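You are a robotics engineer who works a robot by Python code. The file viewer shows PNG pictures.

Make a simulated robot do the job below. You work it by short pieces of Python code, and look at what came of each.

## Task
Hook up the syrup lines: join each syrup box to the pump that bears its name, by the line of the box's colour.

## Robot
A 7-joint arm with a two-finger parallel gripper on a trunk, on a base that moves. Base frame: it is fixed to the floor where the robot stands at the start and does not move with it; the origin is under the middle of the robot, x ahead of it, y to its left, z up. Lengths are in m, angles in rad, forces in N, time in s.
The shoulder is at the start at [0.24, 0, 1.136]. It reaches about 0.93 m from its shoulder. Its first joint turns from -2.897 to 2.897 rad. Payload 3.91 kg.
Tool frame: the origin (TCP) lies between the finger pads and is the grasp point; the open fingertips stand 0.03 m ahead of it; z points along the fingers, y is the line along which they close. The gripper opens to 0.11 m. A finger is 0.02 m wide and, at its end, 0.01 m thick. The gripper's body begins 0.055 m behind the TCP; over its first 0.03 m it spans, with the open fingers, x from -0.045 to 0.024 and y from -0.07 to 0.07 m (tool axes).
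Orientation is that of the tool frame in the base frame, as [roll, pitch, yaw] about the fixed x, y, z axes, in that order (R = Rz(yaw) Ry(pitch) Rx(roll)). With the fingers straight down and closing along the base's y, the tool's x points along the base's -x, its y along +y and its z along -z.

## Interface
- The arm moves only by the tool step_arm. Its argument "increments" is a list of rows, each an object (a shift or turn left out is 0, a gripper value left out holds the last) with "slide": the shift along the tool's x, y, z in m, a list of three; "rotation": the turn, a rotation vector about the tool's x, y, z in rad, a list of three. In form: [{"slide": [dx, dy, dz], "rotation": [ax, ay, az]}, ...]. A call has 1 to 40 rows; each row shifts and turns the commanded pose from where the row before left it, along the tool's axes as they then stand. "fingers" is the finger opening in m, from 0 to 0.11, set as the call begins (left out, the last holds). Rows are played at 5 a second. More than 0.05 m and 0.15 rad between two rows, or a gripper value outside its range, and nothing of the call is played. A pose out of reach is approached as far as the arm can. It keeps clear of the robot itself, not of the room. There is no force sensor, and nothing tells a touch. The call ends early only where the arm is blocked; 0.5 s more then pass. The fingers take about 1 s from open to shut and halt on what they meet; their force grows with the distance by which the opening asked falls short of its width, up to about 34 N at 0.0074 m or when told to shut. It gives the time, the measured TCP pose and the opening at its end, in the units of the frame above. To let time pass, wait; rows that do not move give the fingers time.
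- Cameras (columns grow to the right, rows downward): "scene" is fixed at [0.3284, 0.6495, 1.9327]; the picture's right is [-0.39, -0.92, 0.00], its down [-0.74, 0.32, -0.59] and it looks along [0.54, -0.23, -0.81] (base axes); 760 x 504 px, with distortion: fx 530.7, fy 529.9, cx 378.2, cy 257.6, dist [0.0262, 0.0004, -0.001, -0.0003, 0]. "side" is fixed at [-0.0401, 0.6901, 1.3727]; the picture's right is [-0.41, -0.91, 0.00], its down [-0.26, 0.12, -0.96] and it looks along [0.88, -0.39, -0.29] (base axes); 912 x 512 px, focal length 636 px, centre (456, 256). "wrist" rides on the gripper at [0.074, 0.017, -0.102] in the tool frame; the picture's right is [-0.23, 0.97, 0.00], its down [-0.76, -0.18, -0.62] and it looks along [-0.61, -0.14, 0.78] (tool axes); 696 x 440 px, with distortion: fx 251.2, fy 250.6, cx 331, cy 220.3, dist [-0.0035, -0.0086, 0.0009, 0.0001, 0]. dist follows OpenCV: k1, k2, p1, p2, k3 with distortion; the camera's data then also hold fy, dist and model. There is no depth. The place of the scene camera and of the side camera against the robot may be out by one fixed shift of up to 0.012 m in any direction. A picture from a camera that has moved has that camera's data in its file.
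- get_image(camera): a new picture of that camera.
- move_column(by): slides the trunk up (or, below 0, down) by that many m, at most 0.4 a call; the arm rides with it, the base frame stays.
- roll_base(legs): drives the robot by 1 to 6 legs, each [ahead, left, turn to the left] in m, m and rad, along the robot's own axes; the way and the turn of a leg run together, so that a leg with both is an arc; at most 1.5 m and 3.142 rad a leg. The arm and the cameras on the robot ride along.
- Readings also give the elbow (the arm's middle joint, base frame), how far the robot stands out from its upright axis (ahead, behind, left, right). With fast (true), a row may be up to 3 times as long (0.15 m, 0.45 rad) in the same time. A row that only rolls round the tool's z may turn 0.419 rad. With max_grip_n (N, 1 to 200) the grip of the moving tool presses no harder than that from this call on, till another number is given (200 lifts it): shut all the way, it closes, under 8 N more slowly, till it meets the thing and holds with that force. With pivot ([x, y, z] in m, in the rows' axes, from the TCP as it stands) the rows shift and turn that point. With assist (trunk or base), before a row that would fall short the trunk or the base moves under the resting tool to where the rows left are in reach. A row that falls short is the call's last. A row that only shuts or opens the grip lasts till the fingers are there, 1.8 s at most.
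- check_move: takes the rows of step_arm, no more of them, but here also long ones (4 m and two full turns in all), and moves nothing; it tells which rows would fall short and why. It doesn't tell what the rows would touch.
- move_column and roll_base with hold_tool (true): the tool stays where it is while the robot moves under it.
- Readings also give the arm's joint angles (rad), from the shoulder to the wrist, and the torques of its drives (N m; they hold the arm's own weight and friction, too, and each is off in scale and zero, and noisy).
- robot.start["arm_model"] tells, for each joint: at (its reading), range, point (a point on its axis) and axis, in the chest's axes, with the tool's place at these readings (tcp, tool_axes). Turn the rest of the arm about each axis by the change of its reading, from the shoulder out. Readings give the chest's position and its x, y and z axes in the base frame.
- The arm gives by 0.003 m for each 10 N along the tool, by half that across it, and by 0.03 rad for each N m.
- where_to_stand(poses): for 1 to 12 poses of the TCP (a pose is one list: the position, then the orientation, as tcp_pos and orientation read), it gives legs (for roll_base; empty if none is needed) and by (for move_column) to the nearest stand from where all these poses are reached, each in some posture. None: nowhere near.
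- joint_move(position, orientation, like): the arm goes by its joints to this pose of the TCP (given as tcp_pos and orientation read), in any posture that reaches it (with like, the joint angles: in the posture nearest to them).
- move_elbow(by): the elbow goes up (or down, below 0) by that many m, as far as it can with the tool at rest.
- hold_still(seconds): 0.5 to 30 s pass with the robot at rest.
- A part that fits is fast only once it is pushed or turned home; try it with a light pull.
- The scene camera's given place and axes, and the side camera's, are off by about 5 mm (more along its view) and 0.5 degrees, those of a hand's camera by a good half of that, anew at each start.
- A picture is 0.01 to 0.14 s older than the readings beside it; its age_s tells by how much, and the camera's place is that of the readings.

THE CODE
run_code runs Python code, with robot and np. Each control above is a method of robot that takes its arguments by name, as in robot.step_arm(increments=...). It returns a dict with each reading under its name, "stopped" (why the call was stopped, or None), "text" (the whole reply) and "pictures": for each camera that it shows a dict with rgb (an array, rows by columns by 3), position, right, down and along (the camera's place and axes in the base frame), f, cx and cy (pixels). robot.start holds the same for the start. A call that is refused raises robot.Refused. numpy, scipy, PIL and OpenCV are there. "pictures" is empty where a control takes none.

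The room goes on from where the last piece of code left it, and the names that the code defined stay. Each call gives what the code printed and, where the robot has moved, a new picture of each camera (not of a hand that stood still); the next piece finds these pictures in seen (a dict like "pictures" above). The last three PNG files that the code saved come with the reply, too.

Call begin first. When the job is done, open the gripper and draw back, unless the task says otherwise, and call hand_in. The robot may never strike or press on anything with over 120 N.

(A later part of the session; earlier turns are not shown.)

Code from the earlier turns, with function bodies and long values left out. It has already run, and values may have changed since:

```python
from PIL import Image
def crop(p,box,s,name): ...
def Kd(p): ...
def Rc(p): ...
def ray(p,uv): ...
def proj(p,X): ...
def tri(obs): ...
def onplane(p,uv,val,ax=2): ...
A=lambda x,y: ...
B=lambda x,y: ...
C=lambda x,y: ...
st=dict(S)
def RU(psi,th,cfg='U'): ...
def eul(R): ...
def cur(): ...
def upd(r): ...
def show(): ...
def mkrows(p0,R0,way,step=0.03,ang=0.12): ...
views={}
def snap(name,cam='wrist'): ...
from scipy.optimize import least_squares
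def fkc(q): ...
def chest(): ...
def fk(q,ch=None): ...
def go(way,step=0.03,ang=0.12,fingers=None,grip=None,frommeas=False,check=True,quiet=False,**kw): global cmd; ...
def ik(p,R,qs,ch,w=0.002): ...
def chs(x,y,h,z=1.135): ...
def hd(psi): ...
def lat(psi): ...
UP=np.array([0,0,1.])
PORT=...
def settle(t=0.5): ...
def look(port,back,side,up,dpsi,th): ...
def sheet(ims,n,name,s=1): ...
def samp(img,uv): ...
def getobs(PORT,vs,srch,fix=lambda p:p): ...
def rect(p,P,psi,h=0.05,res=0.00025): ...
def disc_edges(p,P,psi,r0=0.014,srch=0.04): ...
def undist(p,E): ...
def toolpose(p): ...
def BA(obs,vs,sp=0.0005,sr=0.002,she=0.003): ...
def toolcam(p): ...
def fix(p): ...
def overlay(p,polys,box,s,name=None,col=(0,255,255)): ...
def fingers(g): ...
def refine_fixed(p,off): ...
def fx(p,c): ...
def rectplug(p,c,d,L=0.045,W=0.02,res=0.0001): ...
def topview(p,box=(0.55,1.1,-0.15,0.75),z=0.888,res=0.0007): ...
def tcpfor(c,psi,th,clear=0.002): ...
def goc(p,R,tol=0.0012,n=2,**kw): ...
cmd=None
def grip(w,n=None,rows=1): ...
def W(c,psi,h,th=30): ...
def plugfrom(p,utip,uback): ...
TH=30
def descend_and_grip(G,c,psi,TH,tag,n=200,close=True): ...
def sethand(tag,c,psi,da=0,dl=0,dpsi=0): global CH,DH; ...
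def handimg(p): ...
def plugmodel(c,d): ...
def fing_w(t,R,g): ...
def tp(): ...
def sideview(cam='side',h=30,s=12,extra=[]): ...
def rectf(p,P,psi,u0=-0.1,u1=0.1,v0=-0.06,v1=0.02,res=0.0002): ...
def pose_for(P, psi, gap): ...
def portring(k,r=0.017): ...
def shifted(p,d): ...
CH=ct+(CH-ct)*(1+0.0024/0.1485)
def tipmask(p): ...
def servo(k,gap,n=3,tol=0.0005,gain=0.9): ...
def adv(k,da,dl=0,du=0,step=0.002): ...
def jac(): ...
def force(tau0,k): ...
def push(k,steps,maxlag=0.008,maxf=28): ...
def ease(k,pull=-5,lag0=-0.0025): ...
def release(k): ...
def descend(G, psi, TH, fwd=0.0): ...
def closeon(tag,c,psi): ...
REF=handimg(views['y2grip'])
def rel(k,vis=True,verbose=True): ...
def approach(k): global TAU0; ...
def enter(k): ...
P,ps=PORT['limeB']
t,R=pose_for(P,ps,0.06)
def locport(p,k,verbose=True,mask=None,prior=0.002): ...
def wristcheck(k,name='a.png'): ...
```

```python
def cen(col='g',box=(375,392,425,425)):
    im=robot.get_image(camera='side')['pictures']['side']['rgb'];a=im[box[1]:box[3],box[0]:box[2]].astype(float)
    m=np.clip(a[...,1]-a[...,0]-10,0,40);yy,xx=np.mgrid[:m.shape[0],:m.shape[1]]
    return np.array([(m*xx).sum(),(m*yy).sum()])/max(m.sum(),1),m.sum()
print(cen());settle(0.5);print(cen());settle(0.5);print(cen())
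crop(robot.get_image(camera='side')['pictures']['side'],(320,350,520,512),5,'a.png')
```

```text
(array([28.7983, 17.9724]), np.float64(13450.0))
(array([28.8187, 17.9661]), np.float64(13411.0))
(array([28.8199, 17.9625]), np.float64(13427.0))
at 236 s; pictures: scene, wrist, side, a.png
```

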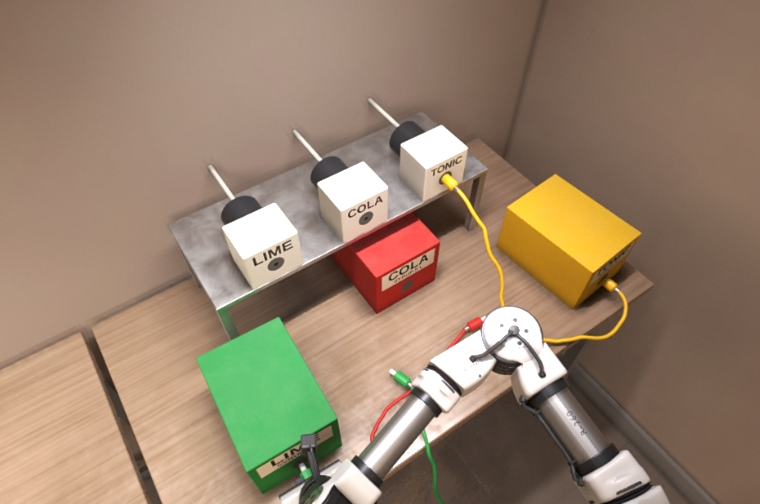

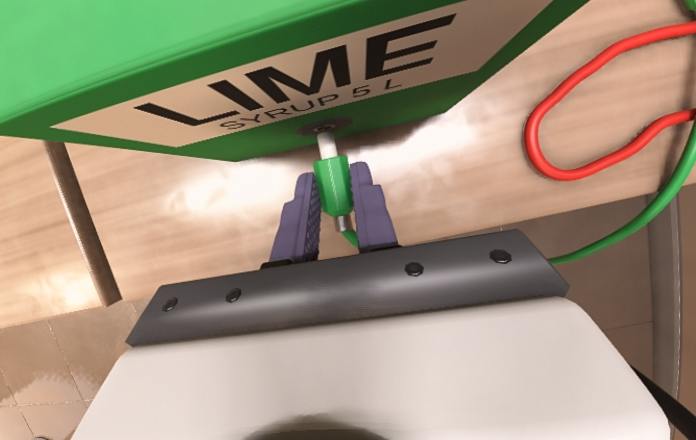

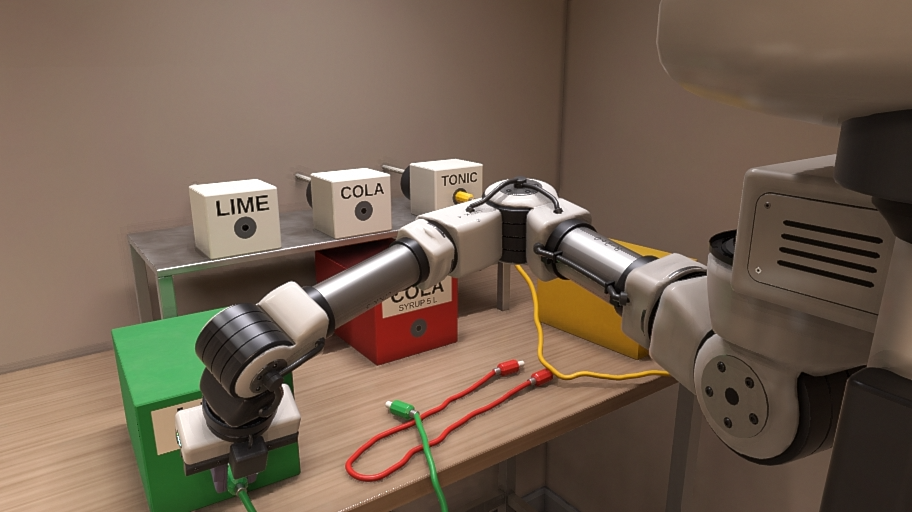

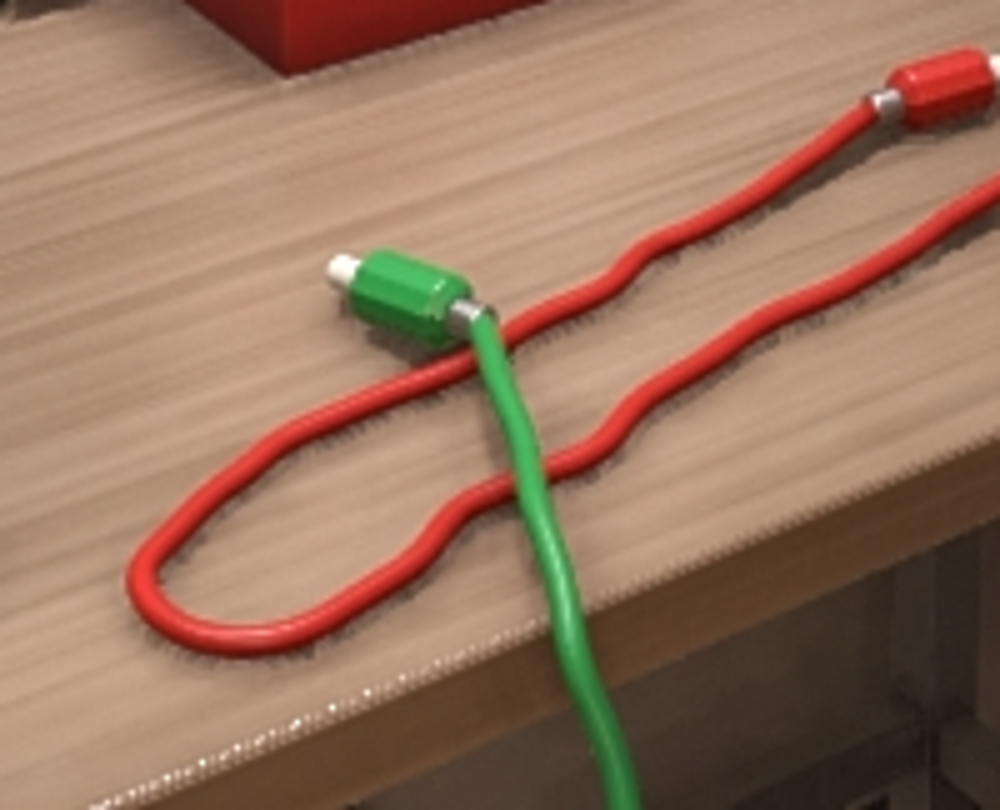

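```python
adv('limeB',0.0,-0.0004);TAU0=np.array(st['joint torques']);LAG0=(toolpose(snap('t'))[0]-cmd[0])@hd(PORT['limeB'][1])
ims,ok=enter('limeB')
if ok: ims+=push('limeB',[0.003,0.003,0.002,0.002,0.002,0.0015,0.0015,0.0015],maxf=21)
sheet(ims,4,'a.png',0.8);print(cen())
```

```text
t 237.6 tip(ax,lat,up) mm [ 0.1 -0.2 -0.5] raw [ 0.1 -0.2 -0.5] yaw,pitch deg [-0.3 -0.4] lag [ 0.1 -0.5  3.1]
   force [ 0.3  0.4 -1.1]
t 238.1 tip(ax,lat,up) mm [ 0.2  0.3 -0.2] raw [ 0.2  0.3 -0.2] yaw,pitch deg [-0.2 -0.4] lag [-2.2 -0.2  3.4]
   force [ 4.5  1.3 -4. ]
t 238.7 tip(ax,lat,up) mm [ 1.5 -0.2  1.1] raw [ 1.5 -0.2  1.1] yaw,pitch deg [-0.2 -0.4] lag [-3.5 -0.6  4.6]
   force [ 5.4  1.4 -3. ]
t 239.4 tip(ax,lat,up) mm [5.3 0.7 1.1] raw [5.3 0.7 1.1] yaw,pitch deg [-0.3 -0.4] lag [-2.2  0.4  4.7]
   force [ 5.4  3.9 -5.3]
t 239.9 tip(ax,lat,up) mm [10.  -0.1  1.6] raw [10.  -0.1  1.6] yaw,pitch deg [-0.3 -0.2] lag [-0.6 -0.4  5. ]
   force [ 5.   2.4 -4.6]
t 240.5 tip(ax,lat,up) mm [10.1  0.3  1.2] raw [10.1  0.3  1.2] yaw,pitch deg [-0.1 -0.4] lag [-3.3 -0.2  4.8]
   force [ 9.   2.  -4.8]
t 240.9 tip(ax,lat,up) mm [11.1  0.4  1.4] raw [11.1  0.4  1.4] yaw,pitch deg [-0.3 -0.6] lag [-4.3  0.   5.2]
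   force [11.7  2.8 -4.9]
t 241.3 tip(ax,lat,up) mm [11.9  0.4  1.6] raw [11.9  0.4  1.6] yaw,pitch deg [-0.1 -0.8] lag [-5.4 -0.1  5.4]
   force [13.3  1.9 -4. ]
t 241.7 tip(ax,lat,up) mm [11.6  0.2  1. ] raw [11.6  0.2  1. ] yaw,pitch deg [-0.1 -0.9] lag [-7.7 -0.3  5. ]
   force [14.9  3.6 -3.8]
t 242.2 tip(ax,lat,up) mm [15.8 -0.3  0.8] raw [15.8 -0.3  0.8] yaw,pitch deg [-0.2 -0.6] lag [-5.1 -0.7  4.6]
   force [12.2  3.3 -5.1]
t 242.7 tip(ax,lat,up) mm [16.1  0.3  1. ] raw [16.1  0.3  1. ] yaw,pitch deg [-0.1 -0.8] lag [-6.2 -0.1  4.9]
   force [13.9  2.1 -3.6]
t 243.1 tip(ax,lat,up) mm [15.6  0.2  1.5] raw [15.6  0.2  1.5] yaw,pitch deg [-0.  -0.9] lag [-8.1 -0.3  5.5]
   force [18.   3.4 -5.5]
(array([28.861 , 17.9747]), np.float64(13424.0))
at 243 s; pictures: scene, wrist, side, a.png
```

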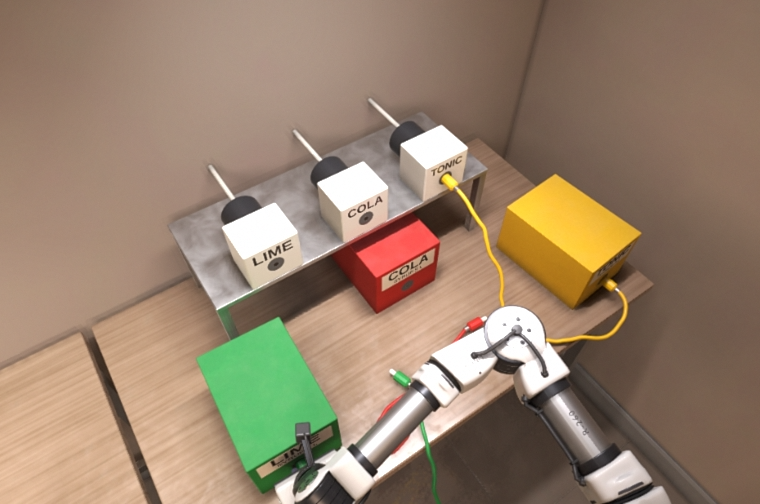

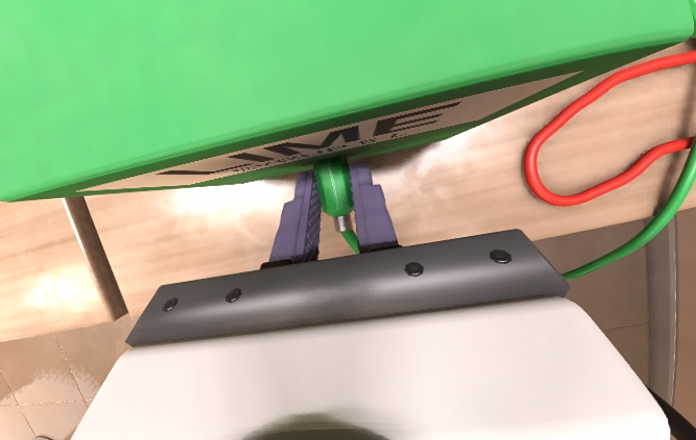

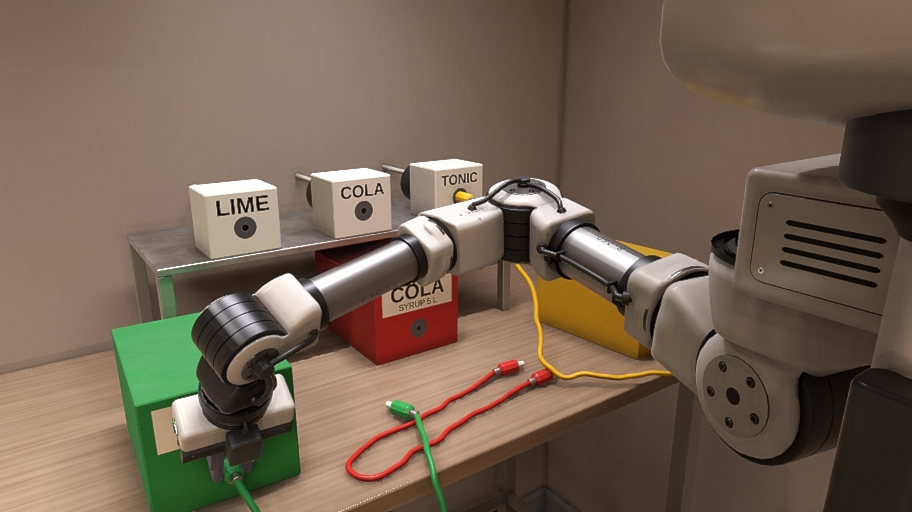

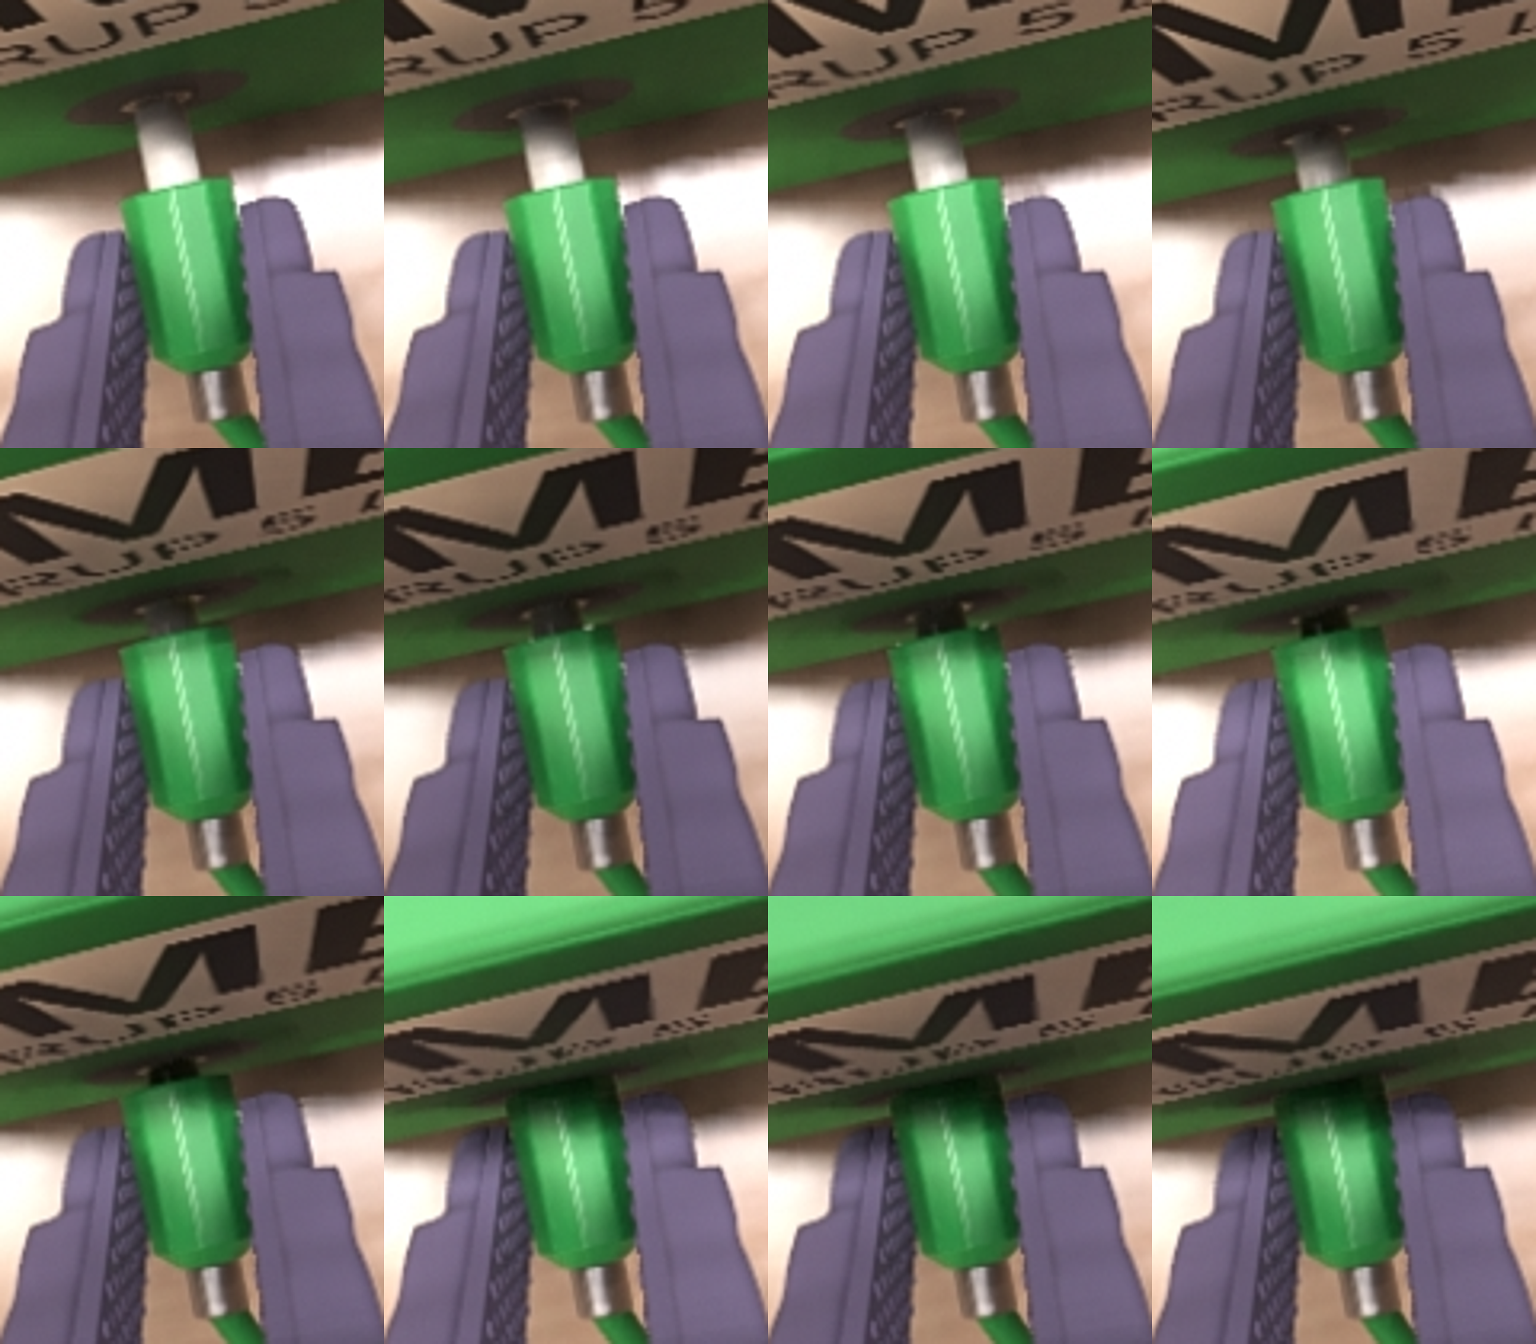

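```python
def finish(k,extra=[0.001],lag0=-0.001):
    ims=push(k,extra) if extra else []
    ims+=ease(k,lag0=lag0);e,F,a=rel(k,vis=False);f=force(TAU0,k);ok=e[0]>0.0145 and f[0]<-4
    sheet(ims,4,'a.png',0.8)
    if ok:
        release(k);crop(snap(k+'_done'),(230,40,450,240),4,'b.png')
    print('holds',ok);return ok
finish('limeB');print(cen())
```

```text
t 243.4 tip(ax,lat,up) mm [15.7  0.2  1.5] raw [15.7  0.2  1.5] yaw,pitch deg [-0.  -0.8] lag [-9.1 -0.3  5.4]
   force [19.1  2.1 -4.8]
t 243.4 tip(ax,lat,up) mm [15.7  0.2  1.5] raw [15.7  0.2  1.5] yaw,pitch deg [-0.  -0.8] lag [-9.1 -0.3  5.4]
t 244.3 tip(ax,lat,up) mm [16.5  0.1  0.9] raw [16.5  0.1  0.9] yaw,pitch deg [-0.1 -0.1] lag [-0.5 -0.4  4.3]
   force [ 3.6 -1.1 -5.2]
t 244.6 tip(ax,lat,up) mm [16.5  0.2  0.9] raw [16.5  0.2  0.9] yaw,pitch deg [-0.1 -0. ] lag [ 1.  -0.4  4.2]
   force [-1.5 -2.4 -3.1]
t 245.1 tip(ax,lat,up) mm [16.5 -0.3  0.9] raw [16.5 -0.3  0.9] yaw,pitch deg [-0.2  0.1] lag [ 2.5 -0.8  4. ]
   force [-4.6 -3.3 -3.6]
t 245.4 tip(ax,lat,up) mm [15.7  0.   2. ] raw [15.7  0.   2. ] yaw,pitch deg [-0.1  0.3] lag [ 3.1 -0.6  5. ]
   force [-6.  -2.5 -4.2]
t 245.4 tip(ax,lat,up) mm [15.7  0.   2. ] raw [15.7  0.   2. ] yaw,pitch deg [-0.1  0.3] lag [ 3.1 -0.6  5. ]
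gap 0.0445 [0.6213, 0.6651, 0.9517]
at [0.598  0.6626 1.0033] err mm [1.8 0.8 4.4] rot err [ 0.004  0.01  -0.005] gap 0.0445
holds True
(array([28.8717, 17.9989]), np.float64(13415.0))
at 248 s; pictures: scene, wrist, side, a.png, b.png
```

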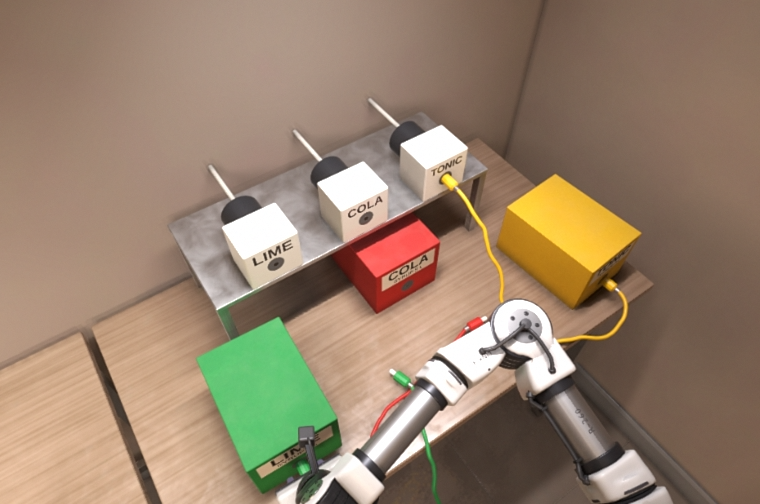

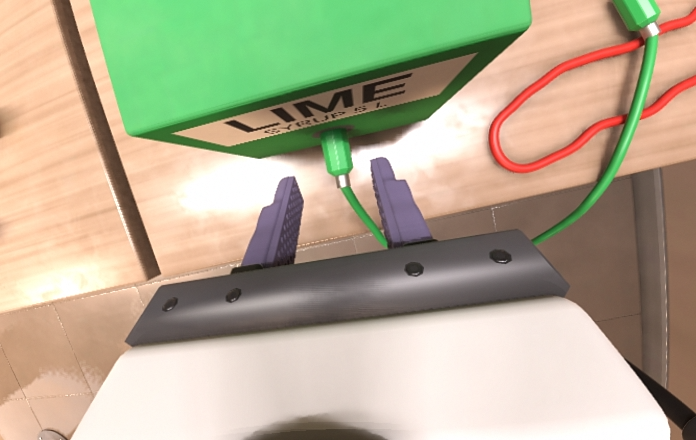

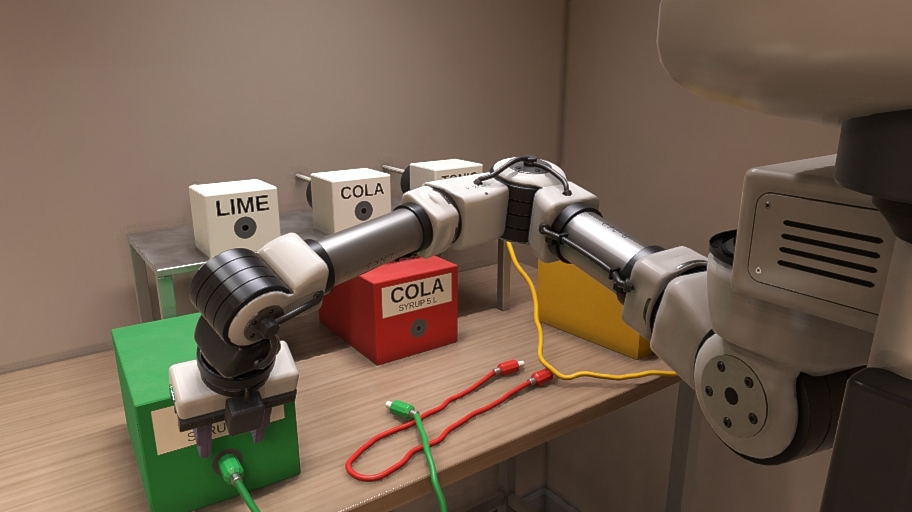

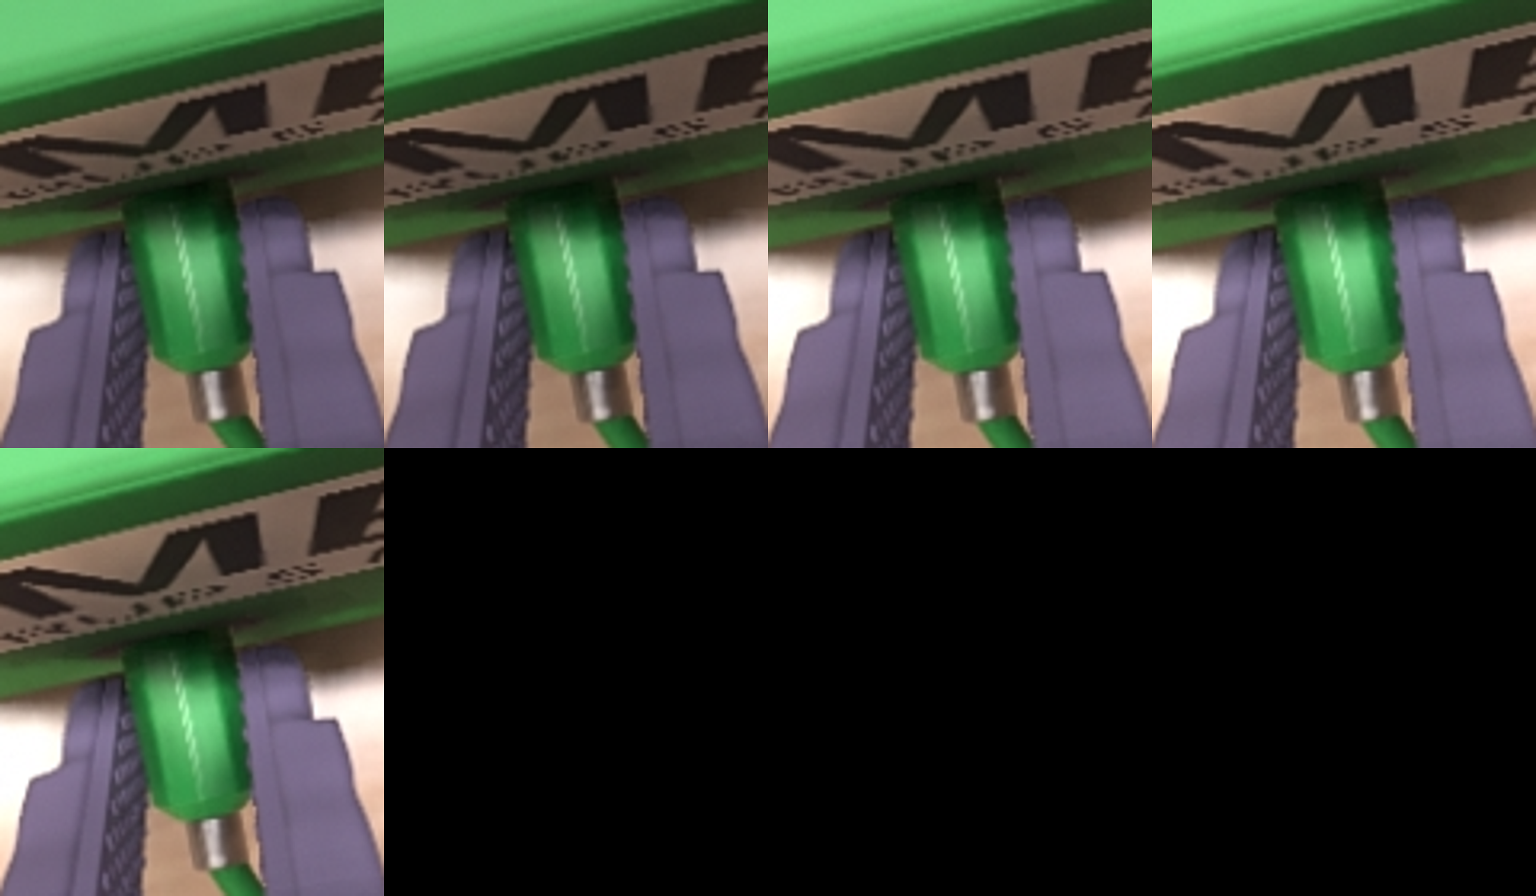

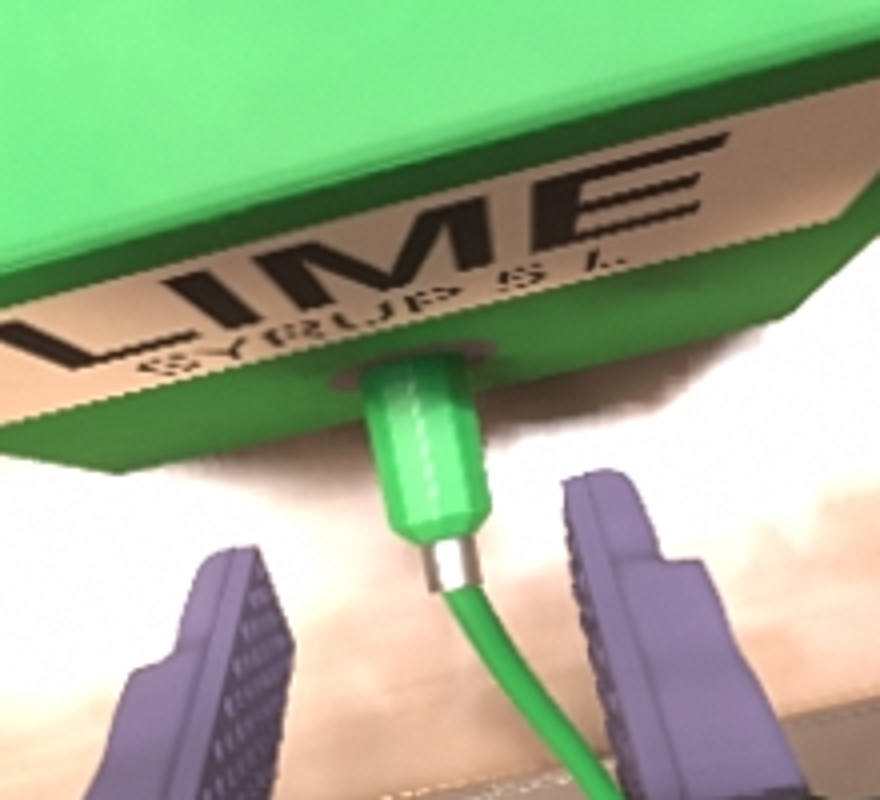

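```python
a=fx(seen['scene'],'scene');b=fx(seen['side'],'side')
print(tri([(a,(390.5,370.5)),(b,(386.5,402.5))]),tri([(a,(412,386)),(b,(417,413))]))
go([([0.58,0.66,1.10],RU(15,TH)),([0.70,0.48,1.09],RU(25,TH)),([0.72,0.46,0.99],RU(10,TH))],fingers=0.07);settle();va=fix(snap('va'))
go([([0.76,0.36,0.99],RU(60,TH))]);settle();vb=fix(snap('vb'))
sheet([np.array(Image.fromarray(v['rgb']).crop((230,40,530,260)).resize((900,660),Image.BICUBIC)) for v in(va,vb)],2,'a.png')
```

```text
(array([0.766 , 0.4391, 0.8929]), array([0.0007, 0.0007])) (array([0.716 , 0.4115, 0.8953]), array([0.0005, 0.0005]))
at [0.7211 0.4583 0.9923] err mm [ 1.1 -1.7  2.3] rot err [ 0.002  0.004 -0.005] gap 0.0694
at [0.7594 0.359  0.9925] err mm [-0.6 -1.   2.5] rot err [ 0.004  0.007 -0.003] gap 0.0694
at 255 s; pictures: scene, wrist, side, a.png
```

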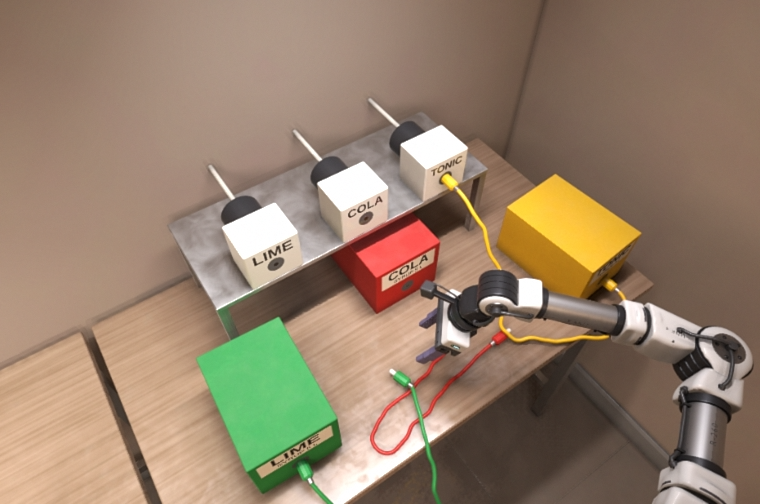

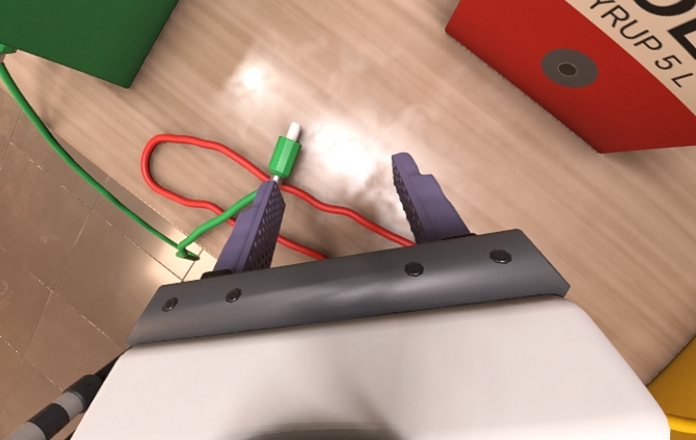

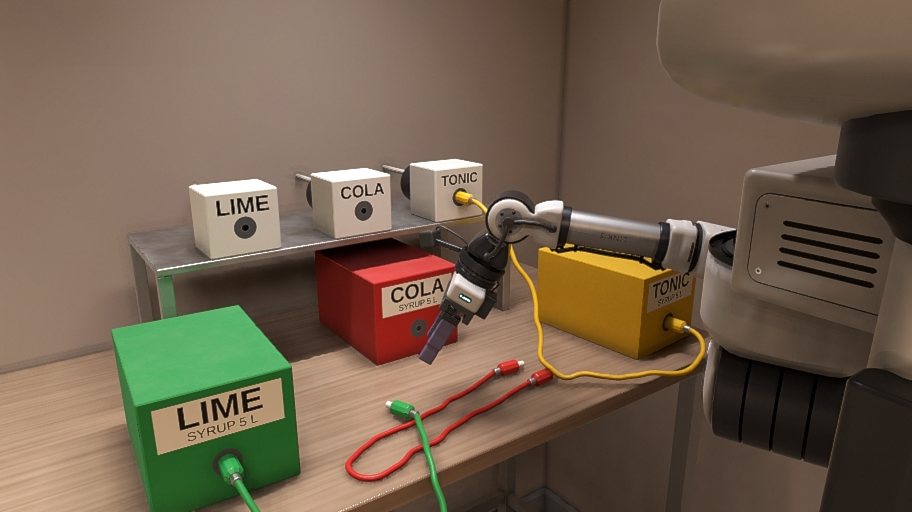

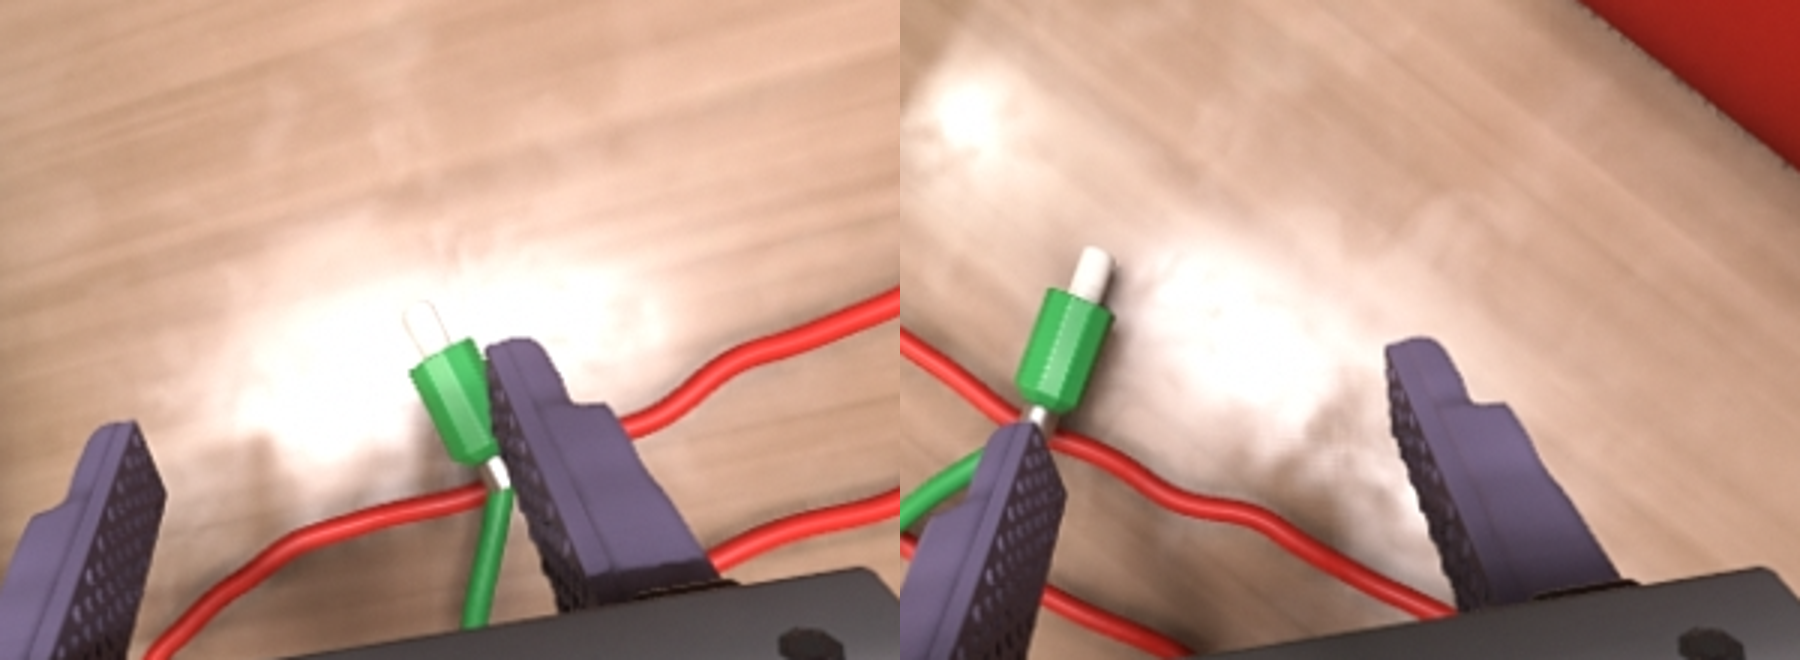

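```python
Z=lambda x,y:(230+x/3-.5,40+y/3-.5)
T1,e1=tri([(va,Z(416,304)),(vb,Z(198,251))]);T2,e2=tri([(va,Z(499,487)),(vb,Z(133,432))]);print(T1,e1,T2,e2,np.linalg.norm(T1-T2))
psi=29.5;pit=np.radians(-4);c=np.array([0.7405,0.4252,0.893])
d3=hd(psi)*np.cos(pit)+UP*np.sin(pit)
sheet([rectplug(v,c,d3) for v in (va,vb,fx(seen['side'],'side'),fx(seen['scene'],'scene'))],2,'a.png')
G=tcpfor(c,psi,27);go([(G+[0,0,0.04],RU(psi,27))],fingers=0.038)
p=fix(snap('pre'));Image.fromarray(rectplug(p,c,d3)).save('b.png')
```

```text
[0.7689 0.4385 0.8937] [0.0001 0.0001] [0.7154 0.414  0.8897] [0.0003 0.0003] 0.059010521352571954
at [0.7299 0.4172 0.9564] err mm [ 0.7 -1.6  2.6] rot err [-0.001  0.005 -0.009] gap 0.0376
at 257 s; pictures: scene, wrist, side, a.png, b.png
```

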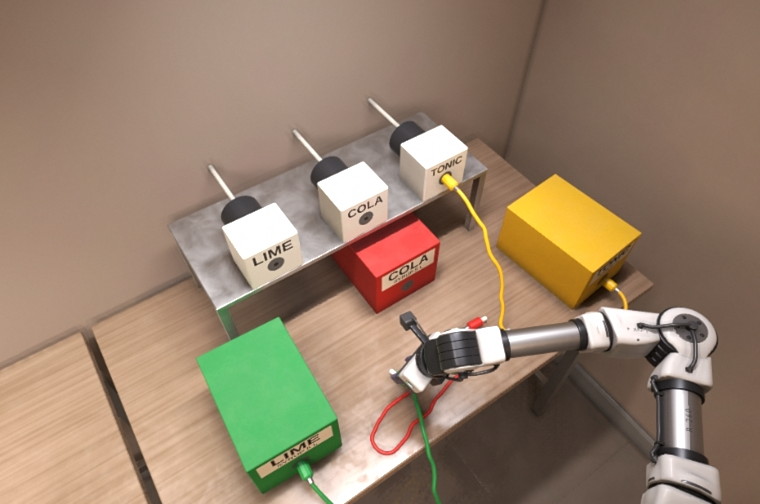

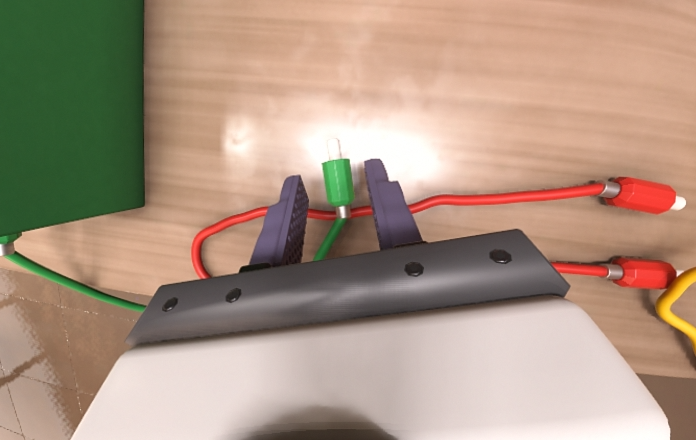

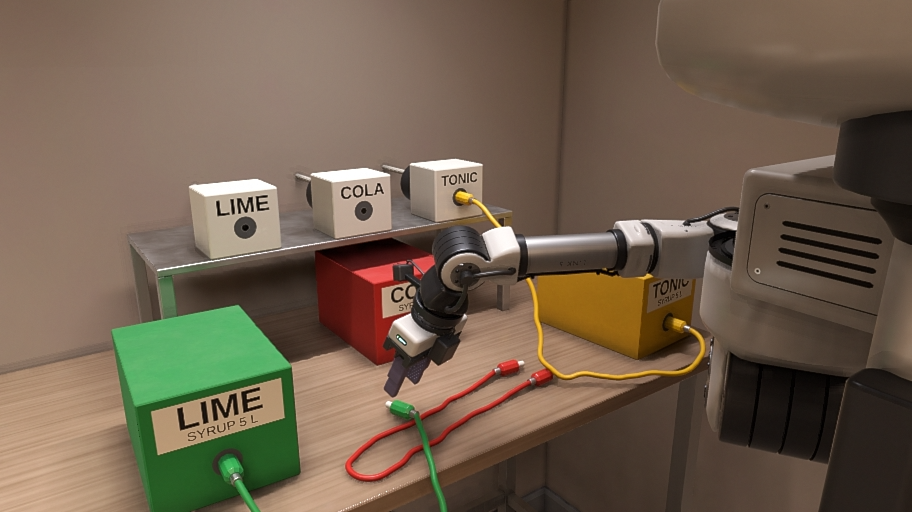

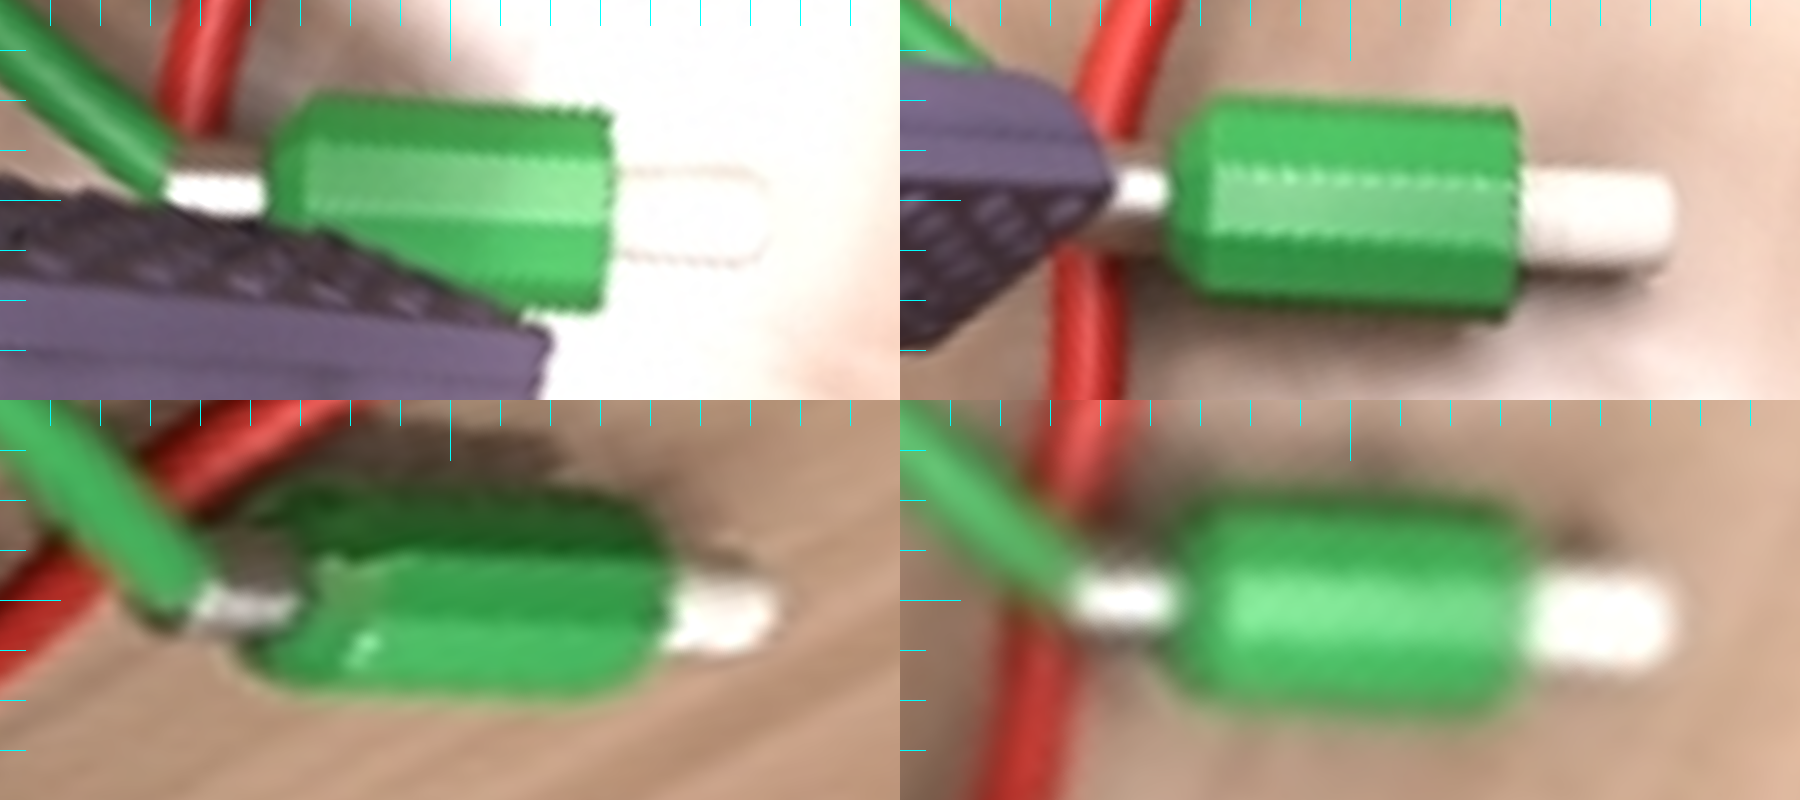

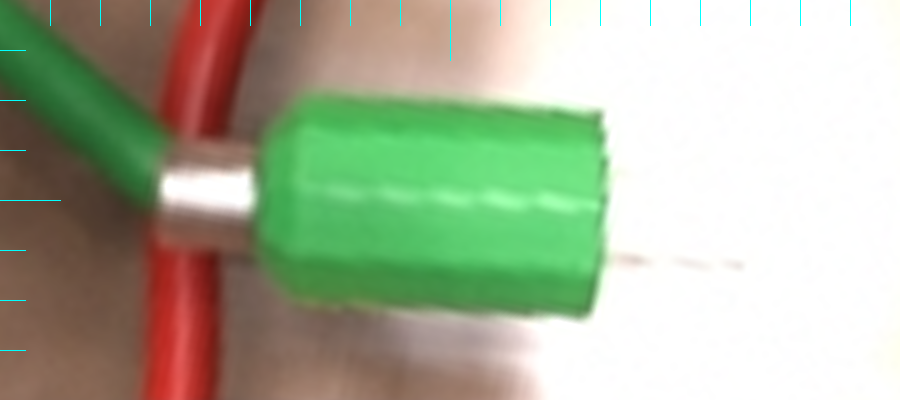

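```python
c=c-0.0008*lat(psi)+0.0003*hd(psi);c[2]=0.892;psi=26.5;G=tcpfor(c,psi,27)
descend(G,psi,27,0.002);closeon('g1',c,psi)
```

```text
descend err mm [-1.6  0.3  0.6]
descend err mm [-0.2 -0.2 -0.8]
gap 0.0208 [0.7288, 0.419, 0.9125]
gap 0.0205 [0.7288, 0.419, 0.9125]
at 263 s; pictures: scene, wrist, side, a.png
```

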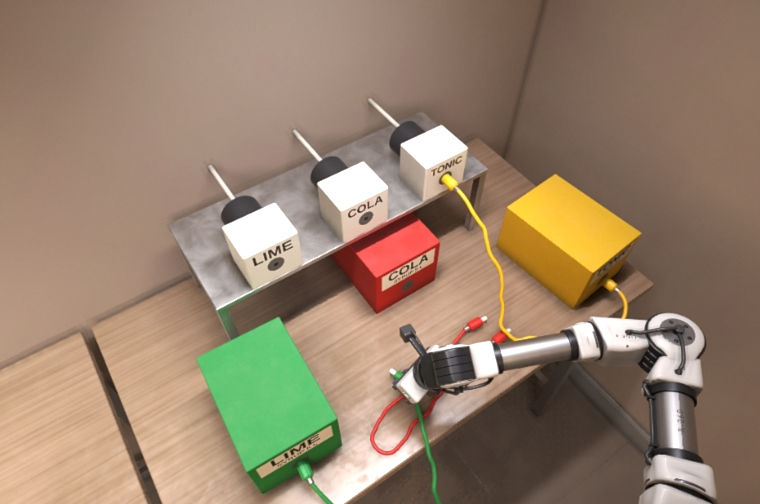

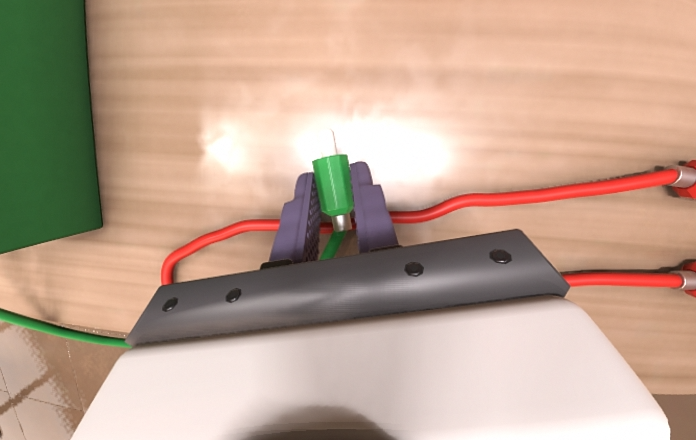

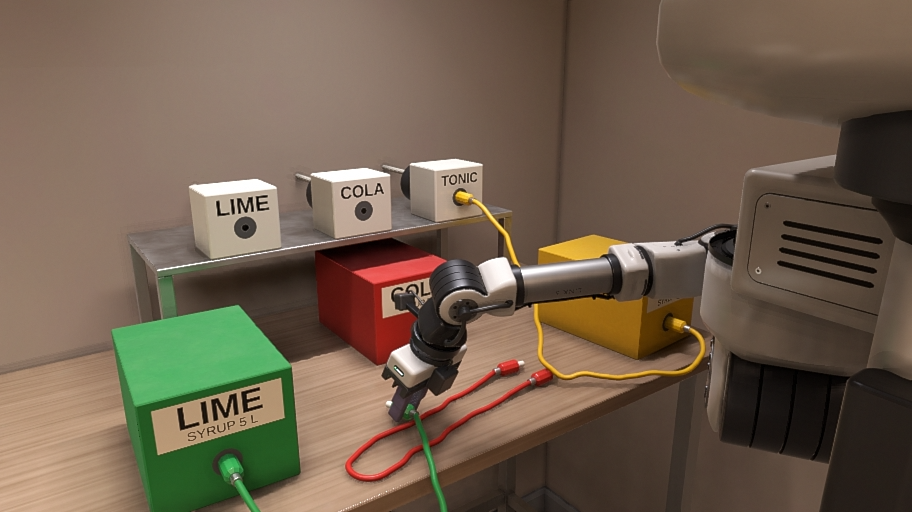

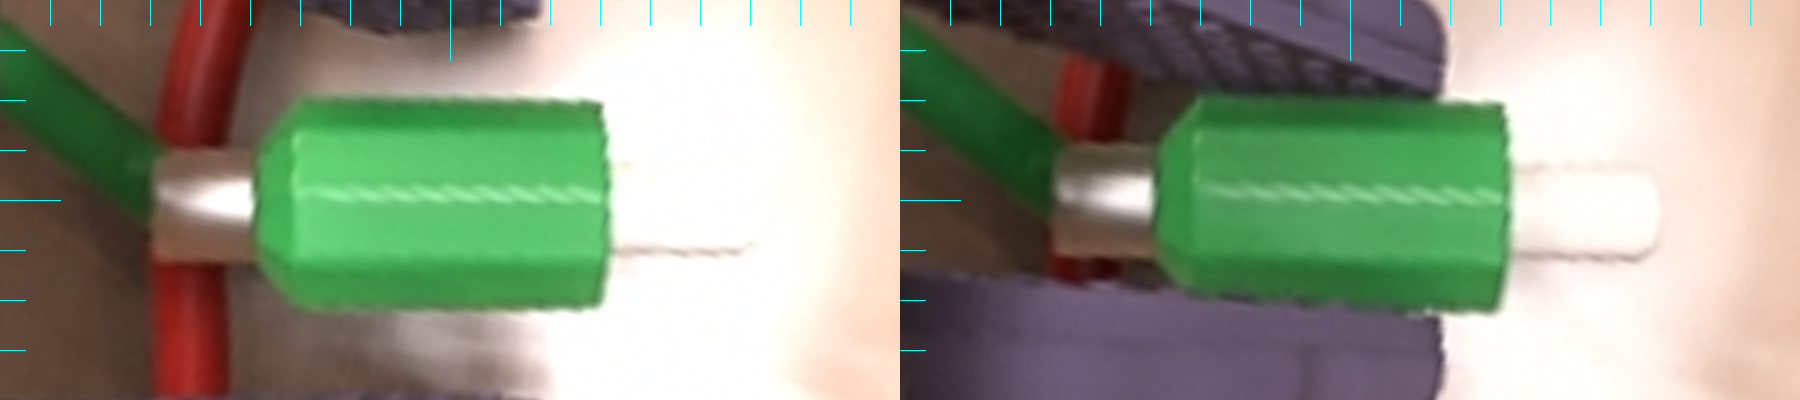

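```python
sethand('g1grip',c,psi,0.0,-0.0004,-1.0)
t_,R_=toolpose(views['g1grip']);DH=R_.T@(hd(psi-1.0)*np.cos(np.radians(3))-UP*np.sin(np.radians(3)));print(DH)
go([(G+[0,0,0.04],RU(psi,27)),([0.72,0.47,1.08],RU(30,TH)),([0.80,0.53,1.16],RU(55,TH)),([0.85,0.55,1.16],RU(65,TH))],step=0.015);settle(0.6);show()
sheet([REF,handimg(snap('t'))],2,'a.png')
sheet(sideview(h=24,s=13),2,'b.png')
```

```text
CH [0.0024 0.0004 0.0246] DH [0.8922 0.0117 0.4514]
[0.8674 0.0118 0.4975]
at [0.8536 0.5458 1.163 ] err mm [ 3.6 -4.2  3. ] rot err [ 0.001  0.002 -0.005] gap 0.0205
t 269.4 p [0.8536 0.5458 1.1627] z [ 0.2102  0.4541 -0.8658] x [0.371  0.7823 0.5003] gap 0.0205 q [0.55, 1.735, -1.225, 1.318, -1.426, 1.422, -0.108] elb [0.6067, 0.1873, 1.2035]
at 269 s; pictures: scene, wrist, side, a.png, b.png
```

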